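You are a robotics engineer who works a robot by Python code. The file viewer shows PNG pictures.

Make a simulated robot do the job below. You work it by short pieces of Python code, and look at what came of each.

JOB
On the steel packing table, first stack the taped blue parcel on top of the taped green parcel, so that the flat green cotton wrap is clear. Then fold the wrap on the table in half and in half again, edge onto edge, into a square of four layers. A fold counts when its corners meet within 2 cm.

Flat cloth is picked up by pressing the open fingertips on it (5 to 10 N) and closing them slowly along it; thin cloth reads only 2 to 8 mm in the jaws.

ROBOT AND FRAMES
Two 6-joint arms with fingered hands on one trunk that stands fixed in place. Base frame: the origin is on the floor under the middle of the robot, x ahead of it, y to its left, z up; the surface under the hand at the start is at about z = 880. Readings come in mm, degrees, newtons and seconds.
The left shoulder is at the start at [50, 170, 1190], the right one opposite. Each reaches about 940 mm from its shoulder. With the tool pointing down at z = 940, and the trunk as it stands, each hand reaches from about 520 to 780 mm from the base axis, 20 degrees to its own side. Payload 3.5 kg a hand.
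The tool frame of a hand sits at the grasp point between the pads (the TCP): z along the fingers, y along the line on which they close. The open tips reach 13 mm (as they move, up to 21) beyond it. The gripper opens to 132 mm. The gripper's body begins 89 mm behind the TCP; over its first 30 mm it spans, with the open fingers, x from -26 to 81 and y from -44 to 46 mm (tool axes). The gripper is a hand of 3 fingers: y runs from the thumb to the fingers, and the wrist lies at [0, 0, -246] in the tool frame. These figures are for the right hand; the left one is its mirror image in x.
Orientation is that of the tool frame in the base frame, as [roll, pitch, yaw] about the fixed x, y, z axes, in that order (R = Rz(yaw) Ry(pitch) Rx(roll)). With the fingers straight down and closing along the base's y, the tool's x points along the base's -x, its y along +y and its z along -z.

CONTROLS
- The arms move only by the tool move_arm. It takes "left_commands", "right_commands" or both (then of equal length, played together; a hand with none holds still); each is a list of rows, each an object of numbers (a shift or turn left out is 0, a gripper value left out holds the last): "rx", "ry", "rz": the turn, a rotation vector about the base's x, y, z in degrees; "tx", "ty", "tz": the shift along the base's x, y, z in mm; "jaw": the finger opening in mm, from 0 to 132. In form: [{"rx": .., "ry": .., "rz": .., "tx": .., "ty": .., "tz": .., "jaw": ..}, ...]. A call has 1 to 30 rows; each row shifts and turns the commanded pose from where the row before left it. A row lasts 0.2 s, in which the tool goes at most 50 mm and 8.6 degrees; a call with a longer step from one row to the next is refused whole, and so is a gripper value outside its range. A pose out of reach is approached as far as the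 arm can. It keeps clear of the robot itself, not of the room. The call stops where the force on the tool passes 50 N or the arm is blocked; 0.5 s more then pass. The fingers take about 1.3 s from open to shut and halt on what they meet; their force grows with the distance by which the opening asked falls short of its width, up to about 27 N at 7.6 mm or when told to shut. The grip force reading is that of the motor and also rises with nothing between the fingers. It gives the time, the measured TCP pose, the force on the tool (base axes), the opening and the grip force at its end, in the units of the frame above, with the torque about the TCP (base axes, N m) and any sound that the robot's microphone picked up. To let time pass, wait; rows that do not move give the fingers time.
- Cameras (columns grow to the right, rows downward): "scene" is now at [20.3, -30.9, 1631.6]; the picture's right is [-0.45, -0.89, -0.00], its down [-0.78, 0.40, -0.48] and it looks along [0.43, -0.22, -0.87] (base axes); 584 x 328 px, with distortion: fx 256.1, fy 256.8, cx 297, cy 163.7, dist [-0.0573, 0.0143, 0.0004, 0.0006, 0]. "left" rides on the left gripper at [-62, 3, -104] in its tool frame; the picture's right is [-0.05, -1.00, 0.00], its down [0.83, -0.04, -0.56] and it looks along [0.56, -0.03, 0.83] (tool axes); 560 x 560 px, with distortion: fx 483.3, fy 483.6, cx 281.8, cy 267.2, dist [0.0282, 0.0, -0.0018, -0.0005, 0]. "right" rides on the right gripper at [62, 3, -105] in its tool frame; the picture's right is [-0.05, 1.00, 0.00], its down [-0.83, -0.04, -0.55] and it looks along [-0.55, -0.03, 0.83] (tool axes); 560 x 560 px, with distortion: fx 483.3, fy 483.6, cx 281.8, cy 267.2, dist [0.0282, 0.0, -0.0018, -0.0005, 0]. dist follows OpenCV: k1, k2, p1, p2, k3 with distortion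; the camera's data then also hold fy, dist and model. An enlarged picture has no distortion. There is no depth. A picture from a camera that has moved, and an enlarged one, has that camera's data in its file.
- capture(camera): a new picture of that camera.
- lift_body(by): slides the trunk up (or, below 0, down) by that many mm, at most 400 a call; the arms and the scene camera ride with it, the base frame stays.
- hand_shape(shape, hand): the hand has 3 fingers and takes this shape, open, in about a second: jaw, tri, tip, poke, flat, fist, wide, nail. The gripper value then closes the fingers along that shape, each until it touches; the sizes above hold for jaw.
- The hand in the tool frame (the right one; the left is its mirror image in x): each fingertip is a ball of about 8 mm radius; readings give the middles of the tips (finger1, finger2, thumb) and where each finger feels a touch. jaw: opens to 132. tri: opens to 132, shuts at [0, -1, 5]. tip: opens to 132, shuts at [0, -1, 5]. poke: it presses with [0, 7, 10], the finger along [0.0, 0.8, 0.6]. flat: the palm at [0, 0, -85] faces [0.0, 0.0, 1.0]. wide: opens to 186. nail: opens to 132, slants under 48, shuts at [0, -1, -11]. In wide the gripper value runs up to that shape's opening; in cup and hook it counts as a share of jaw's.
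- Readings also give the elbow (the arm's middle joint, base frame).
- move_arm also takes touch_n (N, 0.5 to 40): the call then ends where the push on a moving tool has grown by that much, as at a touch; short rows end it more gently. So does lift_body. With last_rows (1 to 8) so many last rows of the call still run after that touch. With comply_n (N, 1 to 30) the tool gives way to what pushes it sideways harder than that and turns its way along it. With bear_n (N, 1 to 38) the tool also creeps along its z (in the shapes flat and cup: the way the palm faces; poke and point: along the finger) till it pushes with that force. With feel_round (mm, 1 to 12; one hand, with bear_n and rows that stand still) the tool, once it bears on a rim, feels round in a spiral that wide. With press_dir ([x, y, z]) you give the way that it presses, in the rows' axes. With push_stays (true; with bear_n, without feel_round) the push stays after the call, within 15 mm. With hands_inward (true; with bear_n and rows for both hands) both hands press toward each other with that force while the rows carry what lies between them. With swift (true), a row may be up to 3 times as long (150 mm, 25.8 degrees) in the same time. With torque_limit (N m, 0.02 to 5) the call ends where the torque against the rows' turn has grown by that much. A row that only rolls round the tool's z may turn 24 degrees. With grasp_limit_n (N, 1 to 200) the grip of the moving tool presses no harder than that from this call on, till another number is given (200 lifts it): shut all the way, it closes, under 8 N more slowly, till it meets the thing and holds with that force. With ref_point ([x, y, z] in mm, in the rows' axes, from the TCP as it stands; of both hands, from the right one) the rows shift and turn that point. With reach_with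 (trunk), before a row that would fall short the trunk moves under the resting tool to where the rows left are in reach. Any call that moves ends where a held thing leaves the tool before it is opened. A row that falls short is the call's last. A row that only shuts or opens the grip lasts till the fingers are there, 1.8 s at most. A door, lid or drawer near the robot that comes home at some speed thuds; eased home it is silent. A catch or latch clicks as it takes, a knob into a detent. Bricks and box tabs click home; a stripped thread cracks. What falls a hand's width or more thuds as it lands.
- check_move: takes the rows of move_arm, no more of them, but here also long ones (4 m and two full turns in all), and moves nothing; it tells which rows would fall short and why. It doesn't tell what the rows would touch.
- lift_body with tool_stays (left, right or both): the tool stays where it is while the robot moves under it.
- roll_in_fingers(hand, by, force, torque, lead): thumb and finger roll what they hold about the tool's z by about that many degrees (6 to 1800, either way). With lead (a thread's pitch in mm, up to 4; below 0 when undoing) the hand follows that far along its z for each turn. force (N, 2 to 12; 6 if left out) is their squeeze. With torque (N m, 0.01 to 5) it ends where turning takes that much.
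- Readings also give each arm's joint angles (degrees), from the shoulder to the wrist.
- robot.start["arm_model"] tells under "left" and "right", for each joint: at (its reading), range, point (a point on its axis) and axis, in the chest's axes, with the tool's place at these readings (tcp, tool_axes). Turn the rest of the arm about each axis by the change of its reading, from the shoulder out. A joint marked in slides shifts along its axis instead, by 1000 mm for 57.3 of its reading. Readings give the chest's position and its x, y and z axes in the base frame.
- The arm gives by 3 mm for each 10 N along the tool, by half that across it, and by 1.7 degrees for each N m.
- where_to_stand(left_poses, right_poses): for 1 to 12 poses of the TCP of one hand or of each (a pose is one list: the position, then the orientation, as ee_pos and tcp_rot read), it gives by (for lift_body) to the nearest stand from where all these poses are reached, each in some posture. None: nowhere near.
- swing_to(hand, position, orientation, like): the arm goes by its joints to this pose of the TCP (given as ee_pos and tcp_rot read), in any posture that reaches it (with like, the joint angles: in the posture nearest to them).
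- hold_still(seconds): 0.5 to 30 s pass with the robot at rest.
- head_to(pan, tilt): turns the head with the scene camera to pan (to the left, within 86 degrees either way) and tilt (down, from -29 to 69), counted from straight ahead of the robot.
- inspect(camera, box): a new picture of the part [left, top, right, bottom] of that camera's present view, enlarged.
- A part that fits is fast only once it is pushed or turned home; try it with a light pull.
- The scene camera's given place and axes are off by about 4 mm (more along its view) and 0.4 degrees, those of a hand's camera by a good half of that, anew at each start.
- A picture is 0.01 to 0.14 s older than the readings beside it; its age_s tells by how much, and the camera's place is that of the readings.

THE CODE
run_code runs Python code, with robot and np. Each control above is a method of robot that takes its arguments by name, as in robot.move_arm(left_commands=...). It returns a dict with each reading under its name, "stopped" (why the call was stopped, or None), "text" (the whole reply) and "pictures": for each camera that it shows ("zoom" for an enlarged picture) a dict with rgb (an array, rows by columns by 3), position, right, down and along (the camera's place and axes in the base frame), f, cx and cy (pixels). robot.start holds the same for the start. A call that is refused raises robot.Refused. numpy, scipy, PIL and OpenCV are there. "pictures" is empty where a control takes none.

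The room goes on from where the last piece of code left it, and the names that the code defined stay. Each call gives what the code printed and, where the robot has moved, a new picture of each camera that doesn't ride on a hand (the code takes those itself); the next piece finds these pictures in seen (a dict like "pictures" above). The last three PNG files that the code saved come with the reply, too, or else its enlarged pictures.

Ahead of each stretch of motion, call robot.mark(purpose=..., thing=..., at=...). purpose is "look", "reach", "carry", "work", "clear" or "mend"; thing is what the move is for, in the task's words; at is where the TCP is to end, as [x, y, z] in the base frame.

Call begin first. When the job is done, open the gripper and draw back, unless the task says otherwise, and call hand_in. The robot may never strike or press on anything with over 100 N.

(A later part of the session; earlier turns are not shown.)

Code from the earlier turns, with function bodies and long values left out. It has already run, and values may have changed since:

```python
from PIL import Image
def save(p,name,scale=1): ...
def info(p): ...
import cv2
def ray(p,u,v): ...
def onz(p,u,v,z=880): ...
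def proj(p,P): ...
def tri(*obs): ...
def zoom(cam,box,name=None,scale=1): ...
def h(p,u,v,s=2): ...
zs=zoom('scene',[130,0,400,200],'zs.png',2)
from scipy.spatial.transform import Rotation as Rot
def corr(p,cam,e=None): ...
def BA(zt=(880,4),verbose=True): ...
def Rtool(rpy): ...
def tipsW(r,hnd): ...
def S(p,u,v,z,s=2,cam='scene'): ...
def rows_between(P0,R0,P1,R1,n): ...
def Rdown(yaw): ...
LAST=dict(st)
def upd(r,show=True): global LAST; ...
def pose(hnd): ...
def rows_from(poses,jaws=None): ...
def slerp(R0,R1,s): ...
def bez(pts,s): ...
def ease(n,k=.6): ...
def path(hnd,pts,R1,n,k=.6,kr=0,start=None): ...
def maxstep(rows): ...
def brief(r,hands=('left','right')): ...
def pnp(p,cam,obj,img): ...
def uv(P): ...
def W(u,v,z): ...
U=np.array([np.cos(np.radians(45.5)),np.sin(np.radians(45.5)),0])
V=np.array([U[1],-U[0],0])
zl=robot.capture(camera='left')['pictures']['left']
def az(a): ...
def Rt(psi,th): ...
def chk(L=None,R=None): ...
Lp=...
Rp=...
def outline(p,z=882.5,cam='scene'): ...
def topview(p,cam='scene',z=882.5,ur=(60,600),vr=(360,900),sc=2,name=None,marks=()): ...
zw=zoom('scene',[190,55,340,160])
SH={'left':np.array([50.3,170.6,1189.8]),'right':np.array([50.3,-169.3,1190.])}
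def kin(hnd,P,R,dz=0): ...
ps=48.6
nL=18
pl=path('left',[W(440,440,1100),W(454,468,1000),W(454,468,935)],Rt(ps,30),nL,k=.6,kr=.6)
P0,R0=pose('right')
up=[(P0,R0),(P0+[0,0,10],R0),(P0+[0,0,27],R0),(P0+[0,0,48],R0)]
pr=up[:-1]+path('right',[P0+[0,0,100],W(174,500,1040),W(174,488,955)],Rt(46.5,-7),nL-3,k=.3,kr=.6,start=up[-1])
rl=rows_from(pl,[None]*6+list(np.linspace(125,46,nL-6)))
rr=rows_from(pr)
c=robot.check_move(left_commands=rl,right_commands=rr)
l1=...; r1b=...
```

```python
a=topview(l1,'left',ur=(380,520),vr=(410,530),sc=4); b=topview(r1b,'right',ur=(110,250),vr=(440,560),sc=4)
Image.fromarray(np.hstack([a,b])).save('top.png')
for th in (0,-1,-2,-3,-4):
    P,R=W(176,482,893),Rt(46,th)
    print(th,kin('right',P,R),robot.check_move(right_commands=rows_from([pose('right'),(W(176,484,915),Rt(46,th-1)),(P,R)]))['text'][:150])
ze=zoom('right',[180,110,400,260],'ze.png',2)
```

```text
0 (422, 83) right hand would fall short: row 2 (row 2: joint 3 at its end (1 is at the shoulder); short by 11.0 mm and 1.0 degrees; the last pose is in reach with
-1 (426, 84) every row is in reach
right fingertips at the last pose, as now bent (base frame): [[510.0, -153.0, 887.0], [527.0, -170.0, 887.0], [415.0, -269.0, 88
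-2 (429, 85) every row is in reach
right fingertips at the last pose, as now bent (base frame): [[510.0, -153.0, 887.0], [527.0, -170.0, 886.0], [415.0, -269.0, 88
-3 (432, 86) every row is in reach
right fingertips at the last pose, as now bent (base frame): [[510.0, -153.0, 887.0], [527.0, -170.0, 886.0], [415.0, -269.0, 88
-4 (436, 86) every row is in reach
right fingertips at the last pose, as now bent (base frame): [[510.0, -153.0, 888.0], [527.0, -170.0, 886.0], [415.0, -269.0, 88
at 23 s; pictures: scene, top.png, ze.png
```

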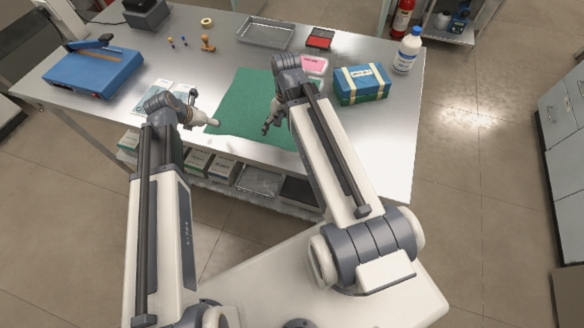

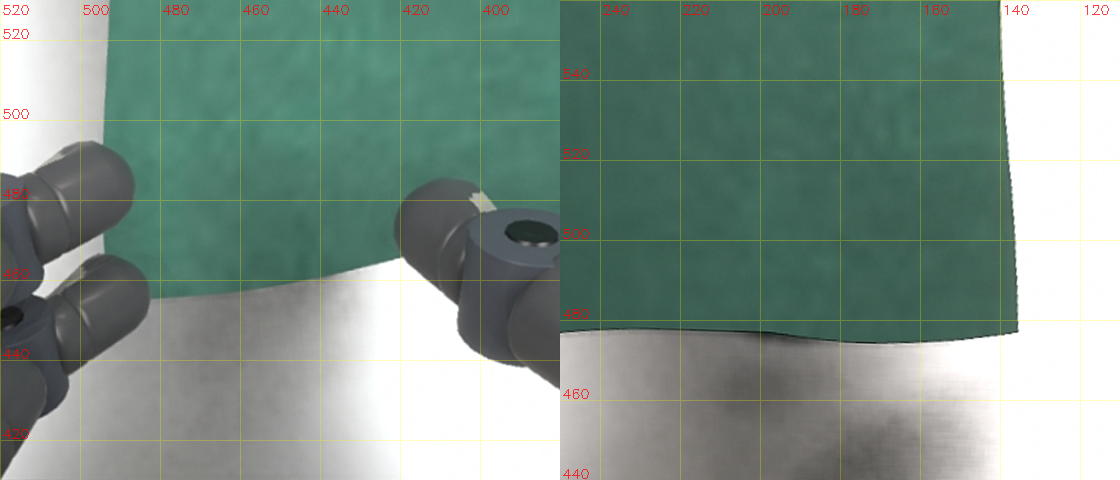

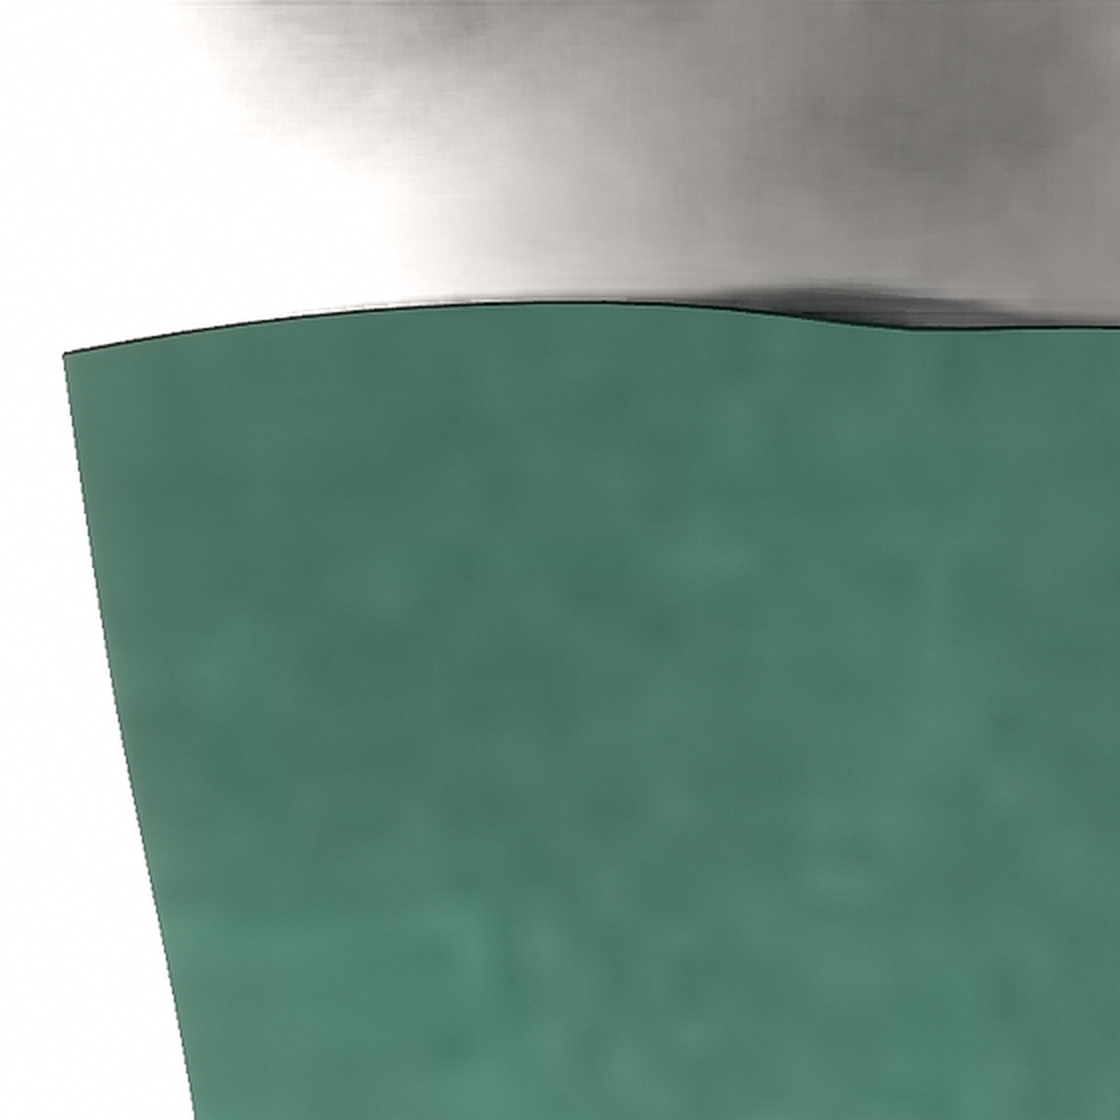

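```python
def Rr(psi,th,roll): return Rot.from_rotvec(az(psi-90)*np.radians(roll)).as_matrix()@Rt(psi,th)
pl=path('left',[W(453.5,471,925),W(453.5,471,900)],Rr(52.5,0,1.2),8,k=.7,kr=.7)
pr=path('right',[W(176,486,925),W(176,486,900)],Rr(45.5,-2,1.4),8,k=.7,kr=.7)
rl=rows_from(pl); rr=rows_from(pr,[112,92,72,56,47,46,46,46])
print(maxstep(rl),maxstep(rr),[kin('right',*p) for p in pr])
robot.mark(purpose='reach',thing='near corners of the green cotton wrap',at=list(W(453.5,471,893)))
r=brief(robot.move_arm(left_commands=rl,right_commands=rr))
def show_uv():
    for hn in('left','right'): print(hn,uv(LAST[hn+'_ee_pos']),'tips',[uv(t) for t in tipsW(LAST,hn)])
show_uv()
r=brief(robot.move_arm(left_commands=[{}]*5,right_commands=[{}]*5,bear_n=7))
show_uv()
def hands(name='h.png',sc=1):
    global hl,hr
    hl=robot.capture(camera='left')['pictures']['left']; hr=robot.capture(camera='right')['pictures']['right']
    im=Image.fromarray(np.hstack([hl['rgb'],hr['rgb']]))
    if sc!=1: im=im.resize((int(im.width*sc),int(im.height*sc)),Image.LANCZOS)
    im.save(name)
hands()
```

```text
(np.float64(6.411938370710879), np.float64(4.997604094340555)) (np.float64(9.409290422119726), np.float64(0.9284756788295024)) [(446, 97), (445, 96), (442, 95), (440, 93), (436, 91), (433, 89), (431, 87), (429, 86), (428, 85)]
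t 25.4 stopped None
  left {'ee_pos': [654.3, -4.8, 901.4], 'tcp_rot': [178.9, 0.1, 142.2], 'wrist_force': [0.5, -0.8, -0.2], 'moment': [0.02, 0.01, 0.03], 'opening': 45.4, 'finger_force': 0.1, 'fingertips': [[-12.0, 31.0, 5.3], [11.7, 30.9, 5.6], [0.7, -32.7, 4.1]]}
  right {'ee_pos': [468.9, -218.1, 901.4], 'tcp_rot': [178.5, -1.7, 135.8], 'wrist_force': [-0.2, -0.1, 0.1], 'moment': [0.01, 0.02, 0.02], 'opening': 47.1, 'finger_force': 3.8, 'fingertips': [[11.8, 28.6, 5.5], [-11.1, 28.3, 4.8], [-0.4, -34.1, 2.8]]}
   left_joint angles: [-16.5, 86.2, 0.0, 11.8, -0.9, -85.6, 69.0] | right_joint angles: [7.7, 84.4, 0.0, 0.3, 2.2, -84.9, -53.7] | left joints allow a turn about the tool's z of: [240.0, -100.0] | right joints allow a turn about the tool's z of: [220.0, -110.0]
left [455.2 470.  901.4] tips [array([487.5, 478.3, 896.7]), array([484.6, 454.8, 896.4]), array([422.7, 473.2, 896.7])]
right [173.1 487.3 901.4] tips [array([201.8, 475.2, 897. ]), array([201.6, 498.1, 897. ]), array([139.1, 487.8, 897.7])]
t 26.7 stopped None
  left {'ee_pos': [653.5, -6.2, 896.3], 'tcp_rot': [179.2, 0.4, 142.4], 'wrist_force': [1.3, -0.4, 6.7], 'moment': [-0.14, 0.13, 0.04], 'opening': 46.1, 'finger_force': 0.1, 'fingertips': [[-11.7, 31.4, 5.3], [12.6, 30.4, 5.6], [0.7, -32.7, 4.1]]}
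  right {'ee_pos': [468.3, -218.6, 895.9], 'tcp_rot': [178.8, -1.5, 135.7], 'wrist_force': [0.7, -0.2, 7.4], 'moment': [-0.18, 0.17, 0.02], 'opening': 45.3, 'finger_force': 0.1, 'fingertips': [[12.3, 31.5, 5.2], [-11.7, 30.4, 4.5], [0.7, -32.0, 4.0]]}
   left_mean force: [0.35, 0.19, 3.33] | left_joint angles: [-16.5, 85.6, 0.0, 11.9, -0.7, -84.9, 68.9] | right_mean force: [0.16, -0.25, 2.91] | right_joint angles: [7.6, 83.5, 0.0, 0.4, 1.9, -84.1, -53.5] | left joints allow a turn about the tool's z of: [240.0, -100.0] | right joints allow a turn about the tool's z of: [220.0, -110.0]
left [453.6 470.5 896.3] tips [array([486.3, 478.3, 891.5]), array([482.4, 454.3, 891. ]), array([421.1, 473.7, 891.7])]
right [172.3 487.2 895.9] tips [array([203.9, 474.7, 891.7]), array([202.8, 498.7, 891.7]), array([140.4, 486.5, 891.3])]
at 27 s; pictures: scene, h.png
```

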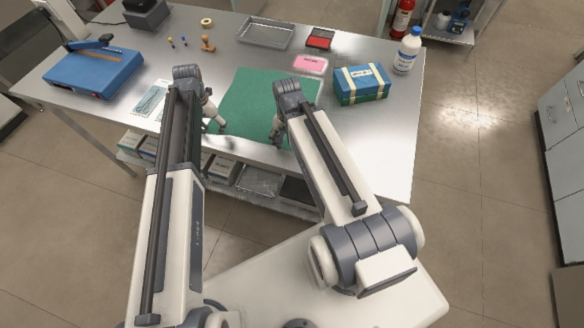

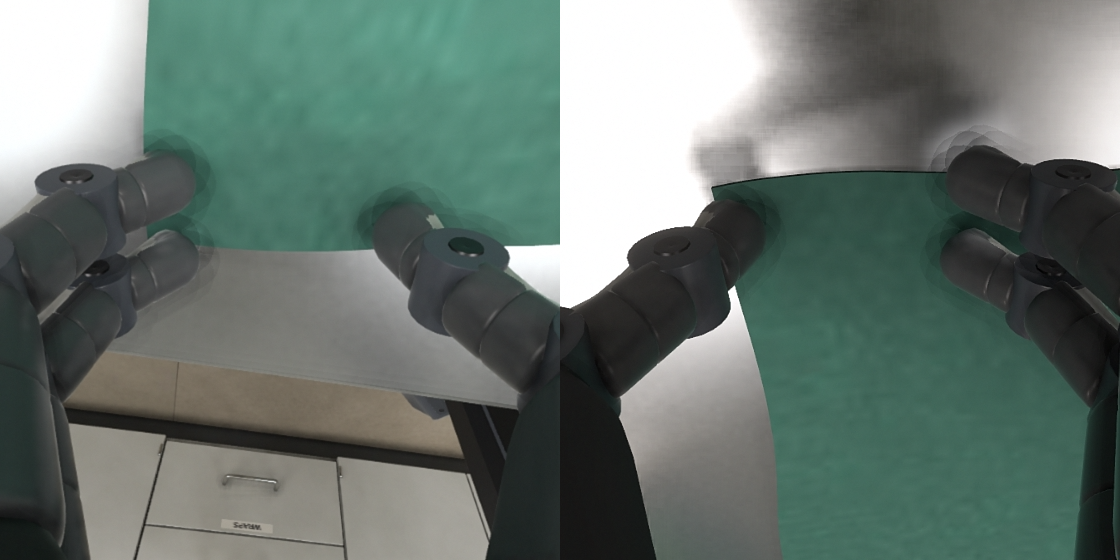

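```python
def row(d=(0,0,0),rv=(0,0,0),jaw=None):
    r=dict(tx=float(d[0]),ty=float(d[1]),tz=float(d[2]),rx=float(rv[0]),ry=float(rv[1]),rz=float(rv[2]))
    if jaw is not None: r['jaw']=float(jaw)
    return r
aL,aR=az(52.5),az(45.5)
rl=[row(rv=-az(52.5-90)*1.2),{},{}]+[row(-aL*2.5,jaw=j) for j in (41,36,31,26,21)]
rr=[row(rv=-az(45.5-90)*1.4),{},{}]+[row(aR*2.5,jaw=j) for j in (41,36,31,26,21)]
robot.mark(purpose='work',thing='pinch the near corners of the green cotton wrap',at=list(W(431,473,895)))
r=brief(robot.move_arm(left_commands=rl,right_commands=rr,bear_n=7)); show_uv(); hands()
```

```text
t 28.8 stopped None
  left {'ee_pos': [646.7, -15.4, 893.4], 'tcp_rot': [179.7, 0.2, 142.2], 'wrist_force': [-0.4, 0.1, 13.6], 'moment': [-0.02, 0.03, 0.01], 'opening': 19.9, 'finger_force': 0.1, 'fingertips': [[-12.0, 15.8, 4.2], [11.5, 13.6, 4.2], [-0.1, -14.6, 1.6]]}
  right {'ee_pos': [477.4, -208.0, 892.9], 'tcp_rot': [179.7, -1.5, 135.7], 'wrist_force': [0.6, 0.0, 13.7], 'moment': [-0.04, -0.01, -0.05], 'opening': 20.9, 'finger_force': 0.1, 'fingertips': [[12.5, 14.5, 4.1], [-12.4, 13.5, 3.1], [0.5, -13.1, 2.1]]}
   left_joint angles: [-17.3, 85.4, 0.0, 11.8, -0.2, -85.1, 69.7] | right_touch: [[6.8, 13.9, 12.9], -, -] | right_joint angles: [5.8, 83.3, 0.0, 1.0, 1.2, -84.4, -51.7] | left joints allow a turn about the tool's z of: [240.0, -100.0] | right joints allow a turn about the tool's z of: [220.0, -120.0]
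left [442.3 472.1 893.4] tips [array([459.4, 482.1, 889.3]), array([454.5, 459.1, 889.2]), array([427.8, 473.9, 891.7])]
right [186.3 486.3 892.9] tips [array([200.7, 473.6, 889.2]), array([199.8, 498.6, 889.5]), array([173.2, 485.8, 890.7])]
at 29 s; pictures: scene, h.png
```

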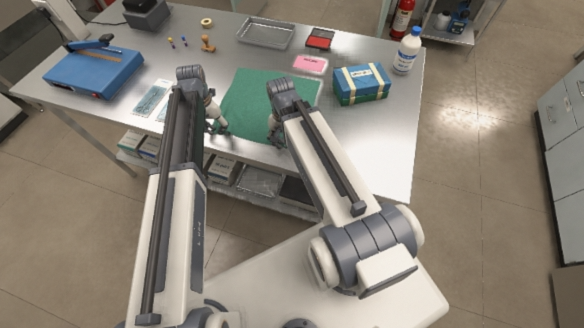

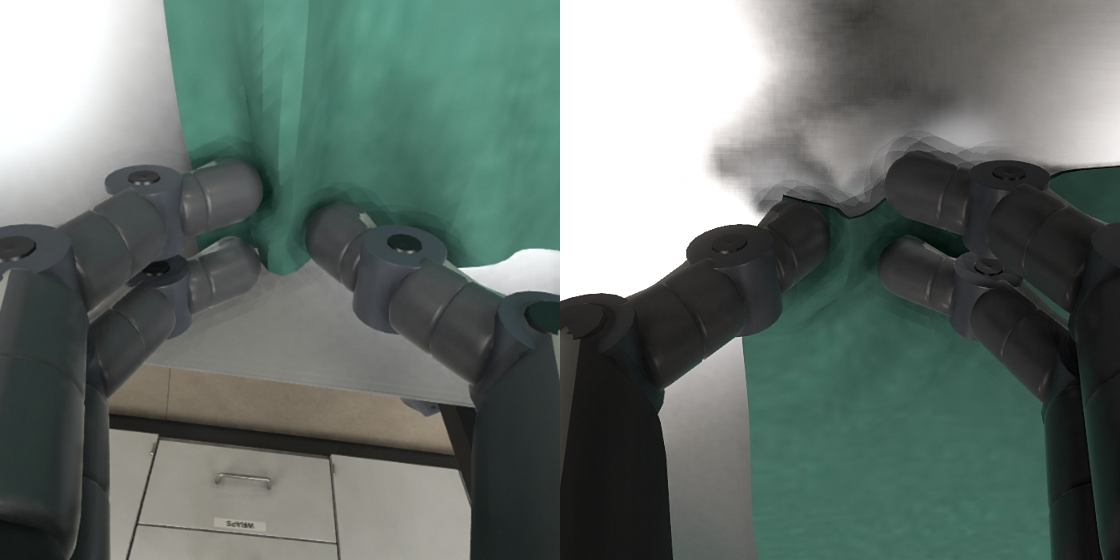

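```python
a=zoom('left',[130,80,430,330]); b=zoom('right',[130,80,430,330])
Image.fromarray(np.hstack([a['rgb'],b['rgb']])).resize((1680,840),Image.LANCZOS).save('h.png')
zw=zoom('scene',[190,55,340,160],'zw.png',2)
```

```text
at 29 s; pictures: h.png, zw.png
```

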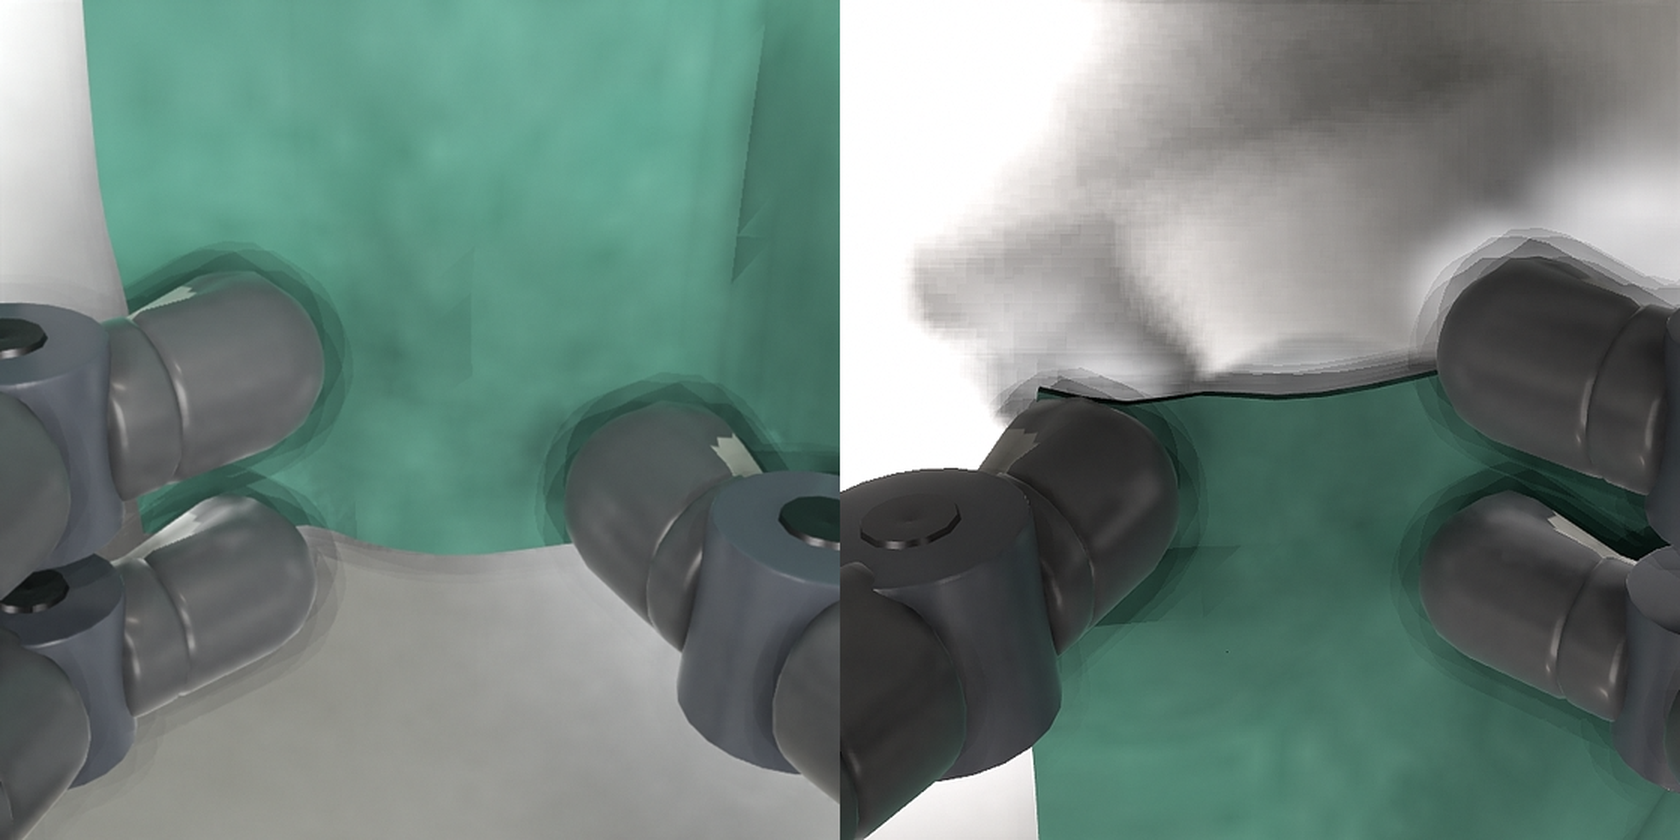

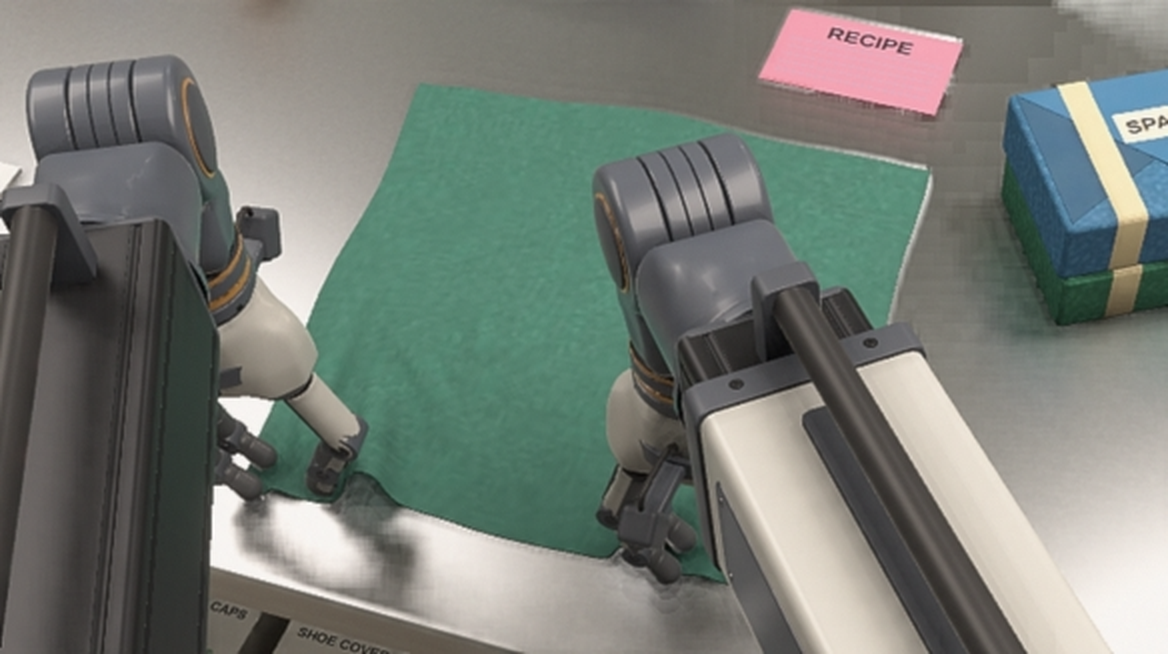

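```python
robot.mark(purpose='work',thing='pinch the near corners of the green cotton wrap',at=list(W(442,472,894)))
js=(17,13,9,5,0,0,0)
r=brief(robot.move_arm(left_commands=[dict(jaw=j) for j in js],right_commands=[dict(jaw=j) for j in js],bear_n=8)); show_uv()
def hz(box=[130,80,430,330],name='h.png',boxr=None):
    global ha,hb
    ha=zoom('left',box); hb=zoom('right',boxr or box)
    Image.fromarray(np.hstack([ha['rgb'],hb['rgb']])).resize((1680,840),Image.LANCZOS).save(name)
hz(); zw=zoom('scene',[190,55,340,160],'zw.png',2)
```

```text
t 31.9 stopped None
  left {'ee_pos': [646.9, -14.4, 892.1], 'tcp_rot': [179.8, 0.1, 142.5], 'wrist_force': [-0.1, 1.0, 7.2], 'moment': [-0.02, -0.07, 0.04], 'opening': 6.5, 'finger_force': 26.6, 'fingertips': [[-12.1, 5.2, 2.6], [12.1, 4.6, 3.1], [0.3, -6.5, 0.4]]}
  right {'ee_pos': [477.9, -207.5, 892.4], 'tcp_rot': [179.6, -1.5, 135.8], 'wrist_force': [-0.8, 0.9, 8.4], 'moment': [-0.06, -0.06, 0.01], 'opening': 5.1, 'finger_force': 26.8, 'fingertips': [[13.1, 3.6, 3.0], [-12.3, 5.5, 3.8], [-0.3, -4.9, 1.2]]}
   left_mean force: [0.45, 0.05, 7.02] | left_joint angles: [-17.3, 85.4, 0.0, 11.8, -0.2, -85.1, 69.7] | right_mean force: [0.34, 0.02, 7.22] | right_joint angles: [5.7, 83.3, 0.0, 1.0, 1.2, -84.4, -51.7] | left joints allow a turn about the tool's z of: [240.0, -100.0] | right joints allow a turn about the tool's z of: [220.0, -120.0]
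left [443.1 471.5 892.1] tips [array([449.8, 482.9, 889.5]), array([446.2, 458.9, 889. ]), array([436.7, 472. , 891.7])]
right [187.  486.3 892.4] tips [array([190.5, 473.1, 889.8]), array([192.6, 498.5, 888.3]), array([182.1, 486.6, 891.2])]
at 32 s; pictures: scene, h.png, zw.png
```

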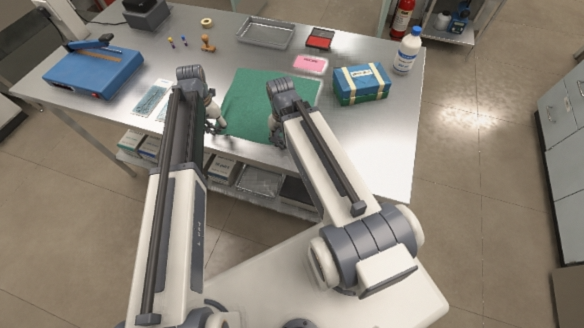

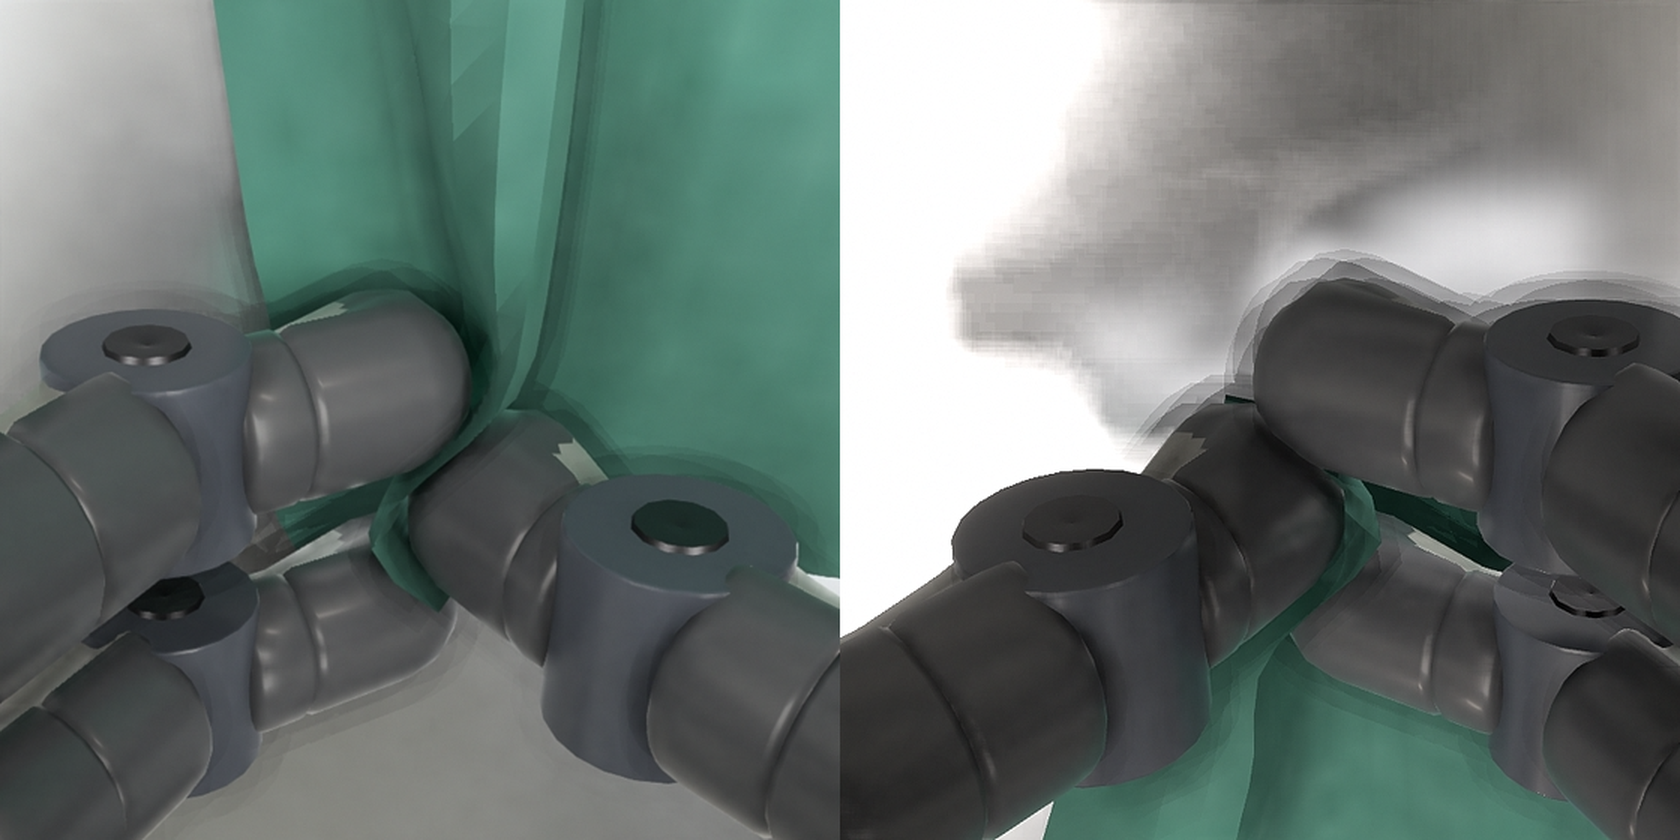

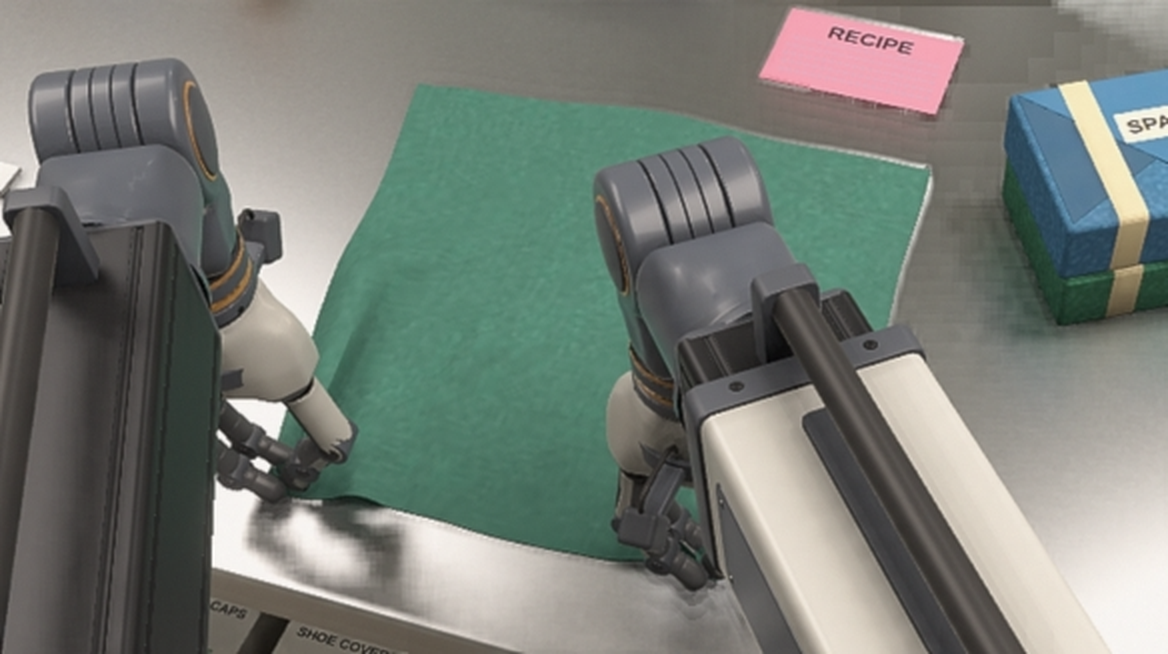

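```python
def go(pl,pr,jl=None,jr=None,check=True,**kw):
    k={}
    if pl is not None: k['left_commands']=rows_from(pl,jl)
    if pr is not None: k['right_commands']=rows_from(pr,jr)
    print([maxstep(v) for v in k.values()])
    if check:
        c=robot.check_move(**k)['text']
        if 'every row' not in c:
            print(c)
            if pl: print([kin('left',*p) for p in pl])
            if pr: print([kin('right',*p) for p in pr])
            return None
    r=brief(robot.move_arm(**k,**kw)); show_uv(); return r
pl=path('left',[W(446,470,930),W(450,445,975)],Rt(51.5,0),7,k=.5,kr=.5)
pr=path('right',[W(187,486,930),W(187,468,975)],Rt(47,-7),7,k=.5,kr=.5)
robot.mark(purpose='work',thing='draw the green cotton wrap closer for the first fold',at=list(W(450,400,1060)))
r=go(pl,pr); hands(sc=1.5); zw=zoom('scene',[170,55,340,175],'zw.png',2)
```

```text
[(np.float64(15.626593412732872), np.float64(0.18226457919069897)), (np.float64(15.046038205953726), np.float64(1.00477015505718))]
t 34.5 stopped None
  left {'ee_pos': [631.5, 6.8, 970.1], 'tcp_rot': [-179.7, 0.1, 141.3], 'wrist_force': [-0.4, 0.2, 0.7], 'moment': [0.0, 0.03, 0.01], 'opening': 6.1, 'finger_force': 26.8, 'fingertips': [[-12.1, 5.2, 2.6], [12.0, 4.4, 2.4], [0.3, -6.5, 0.4]]}
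  right {'ee_pos': [464.2, -194.3, 969.5], 'tcp_rot': [-179.5, -7.2, 136.7], 'wrist_force': [-0.6, 0.0, 0.1], 'moment': [0.03, -0.01, -0.02], 'opening': 0.1, 'finger_force': 27.0, 'fingertips': [[11.7, -5.5, -0.9], [-11.5, 6.6, 4.1], [0.1, -1.3, -0.2]]}
   left_joint angles: [-15.5, 92.6, 0.0, 10.5, 0.3, -92.6, 66.9] | right_joint angles: [5.7, 93.3, 0.0, 1.2, 4.0, -99.3, -52.0] | left joints allow a turn about the tool's z of: [240.0, -100.0] | right joints allow a turn about the tool's z of: [220.0, -120.0]
left [447.5 445.7 970.1] tips [array([453.9, 457.2, 967.5]), array([450.6, 433.3, 967.7]), array([441. , 446. , 969.7])]
right [186.8 467.3 969.5] tips [array([181. , 455.9, 971.9]), array([193.6, 478. , 963.9]), array([185.5, 467.2, 969.7])]
at 35 s; pictures: scene, h.png, zw.png
```

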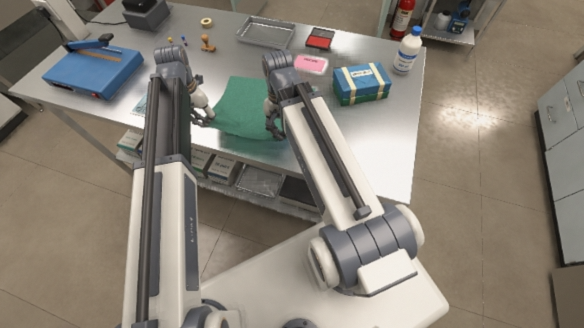

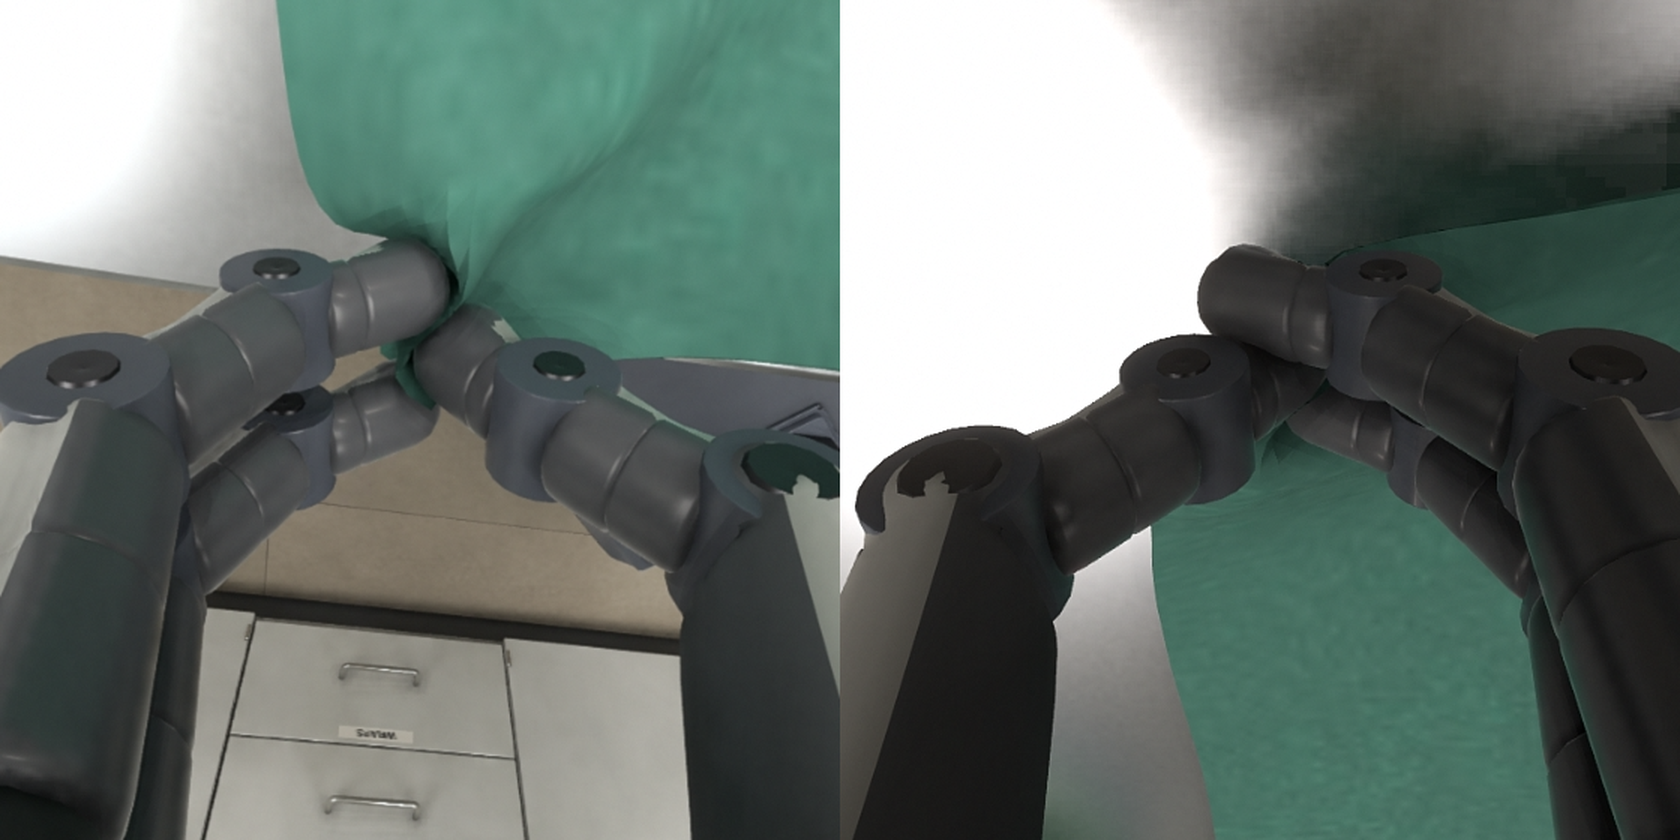

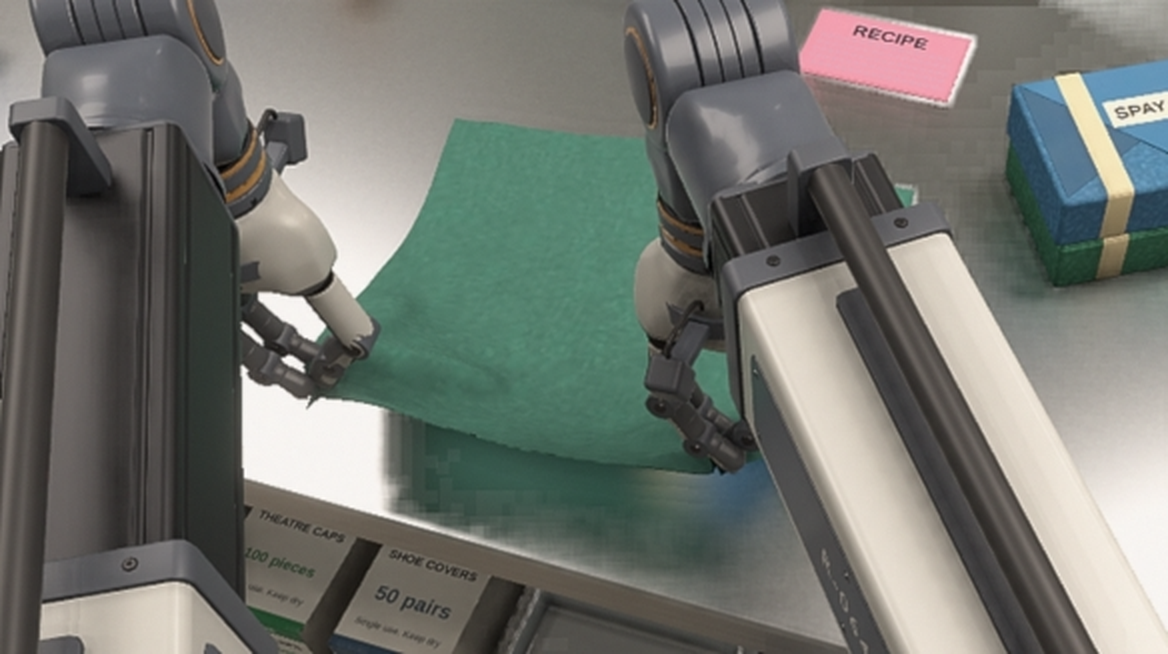

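```python
print([uv(S(zw,*a,882.5)) for a in [(455,120),(912,191)]])
pl=path('left',[W(450,420,1020),W(455,392,1068)],Rt(53,0),9,k=.5,kr=.5)
pr=path('right',[W(190,452,1020),W(196,436,1068)],Rt(50,-7),9,k=.5,kr=.5)
print([kin('right',*p) for p in pr])
robot.mark(purpose='work',thing='draw the green cotton wrap closer for the first fold',at=list(W(455,392,1068)))
r=go(pl,pr); hands(sc=1.5); zw=zoom('scene',[170,55,340,175],'zw.png',2)
```

```text
[array([518.6, 751.7, 882.5]), array([158.9, 782.2, 882.5])]
[(441, 99), (440, 100), (438, 101), (437, 103), (437, 105), (436, 106), (437, 108), (437, 110), (438, 111), (439, 112)]
[(np.float64(15.502002589713276), np.float64(0.2396037109560053)), (np.float64(14.375161163185314), np.float64(0.45471861605406966))]
t 36.8 stopped None
  left {'ee_pos': [600.8, 51.3, 1070.6], 'tcp_rot': [179.9, -0.2, 142.7], 'wrist_force': [-0.3, -0.6, 0.0], 'moment': [0.02, 0.04, 0.01], 'opening': 6.1, 'finger_force': 26.5, 'fingertips': [[-12.1, 5.2, 2.6], [12.0, 4.4, 2.4], [0.3, -6.5, 0.4]]}
  right {'ee_pos': [448.1, -167.9, 1069.2], 'tcp_rot': [179.9, -7.1, 140.2], 'wrist_force': [0.5, -0.2, -0.7], 'moment': [0.01, 0.01, 0.0], 'opening': 0.1, 'finger_force': 26.7, 'fingertips': [[11.7, -5.5, -0.9], [-11.5, 6.6, 4.1], [0.1, -1.3, -0.2]]}
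   left_joint angles: [-12.2, 102.9, 0.0, 9.0, -0.2, -103.1, 65.0] | right_joint angles: [2.3, 106.6, 0.0, 1.0, 4.8, -112.1, -50.9] | left joints allow a turn about the tool's z of: [230.0, -100.0] | right joints allow a turn about the tool's z of: [220.0, -120.0]
left [ 457.7  392.6 1070.6] tips [array([ 464.4,  403.9, 1068. ]), array([ 460.6,  380.1, 1068.2]), array([ 451.2,  393.1, 1070.2])]
right [ 194.3  437.3 1069.2] tips [array([ 187.9,  426.3, 1071.5]), array([ 201.8,  447.6, 1063.7]), array([ 193. ,  437.3, 1069.4])]
at 38 s; pictures: scene, h.png, zw.png
```

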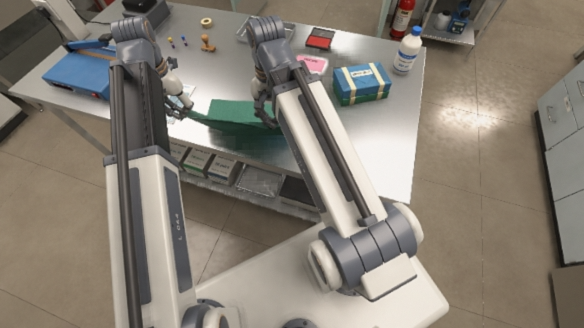

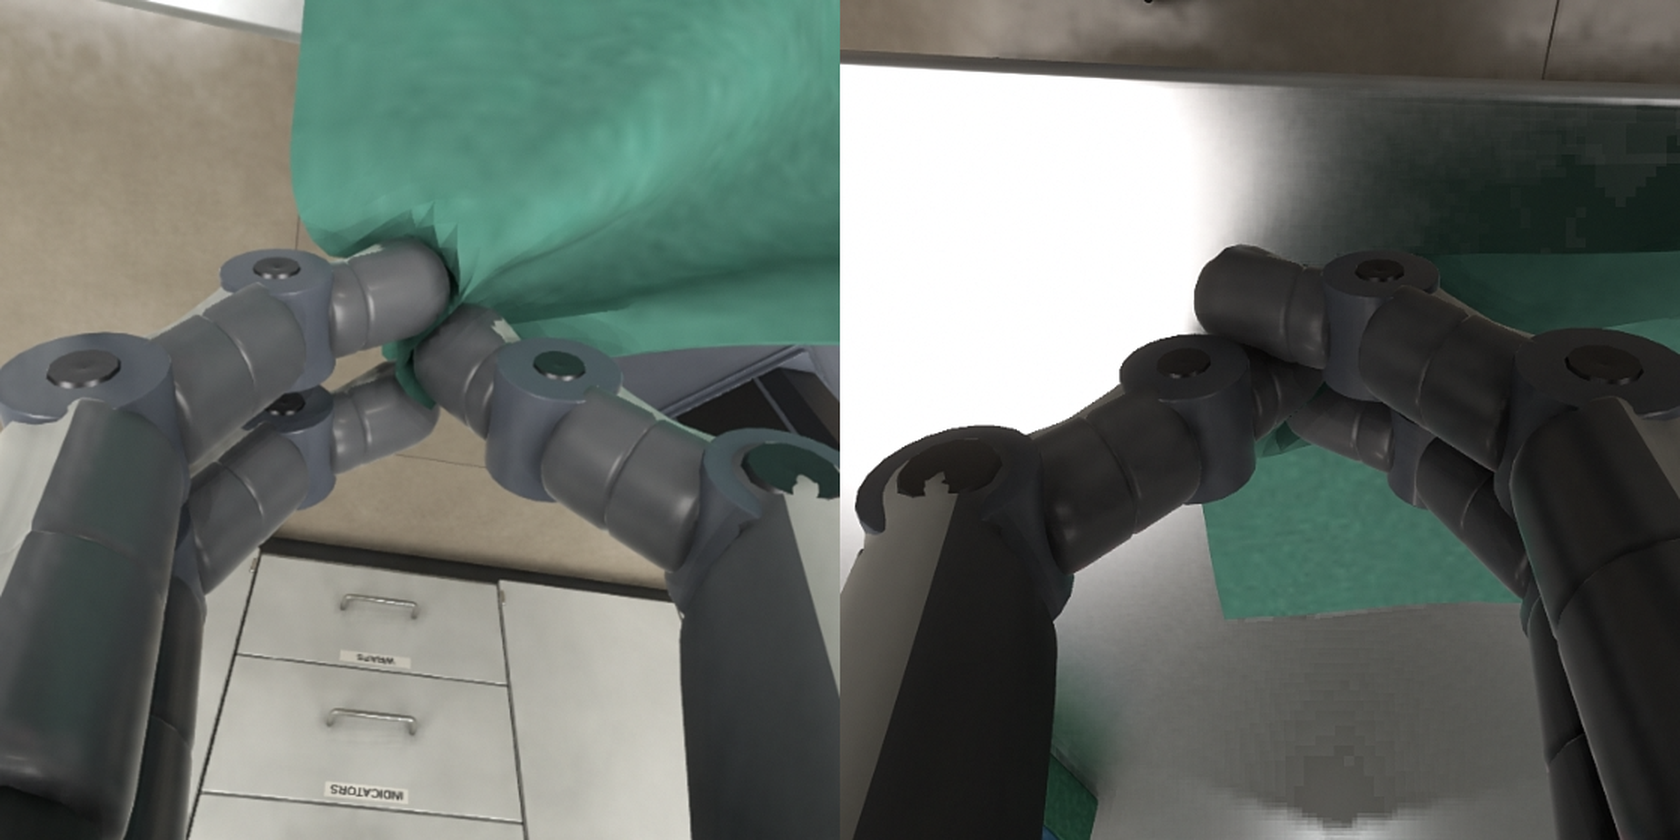

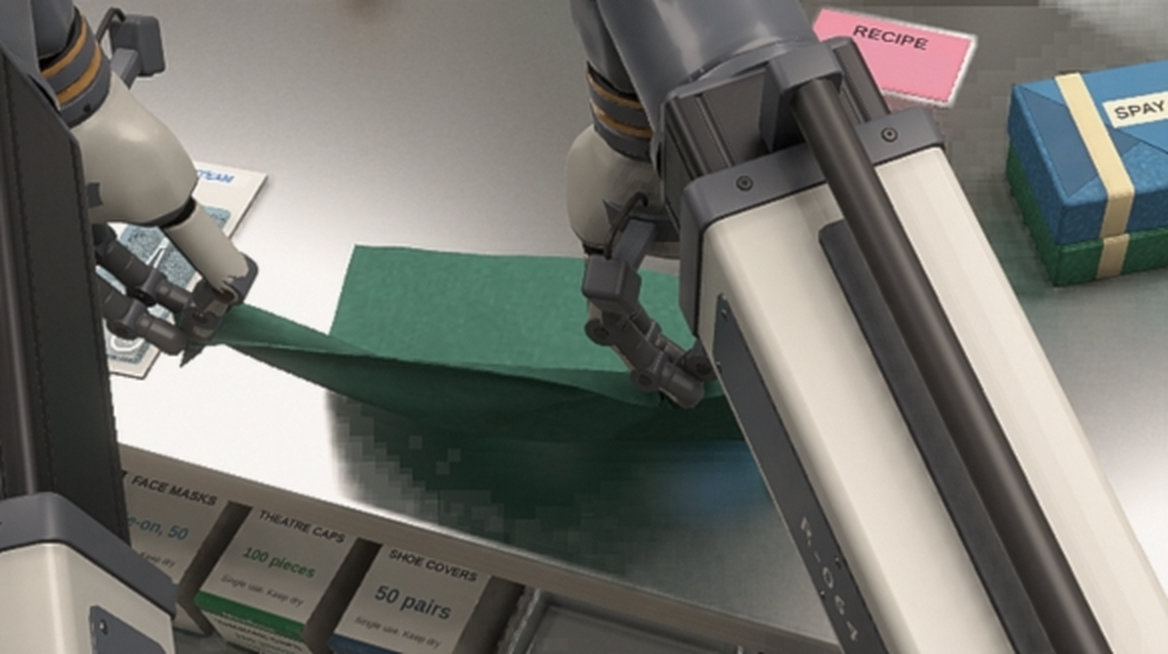

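```python
print('D',uv(S(zw,356,245,882.5)),'side',uv(S(zw,331,333,882.5)),'edge',uv(S(zw,580,258,882.5)))
print('C',uv(S(hr,1225-840,619,882.5,s=1.5,cam='right')),'side',uv(S(hr,1202-840,505,882.5,s=1.5,cam='right')),'edge',uv(S(hr,1520-840,603,882.5,s=1.5,cam='right')))
za=zoom('scene',[170,90,230,135],'za.png',2)
```

```text
D [533.3 611.5 882.5] side [512.5 531.6 882.5] edge [371.5 647.8 882.5]
C [176.3 669.2 882.5] side [164.3 595.8 882.5] edge [331.9 651.6 882.5]
at 38 s; pictures: za.png
```

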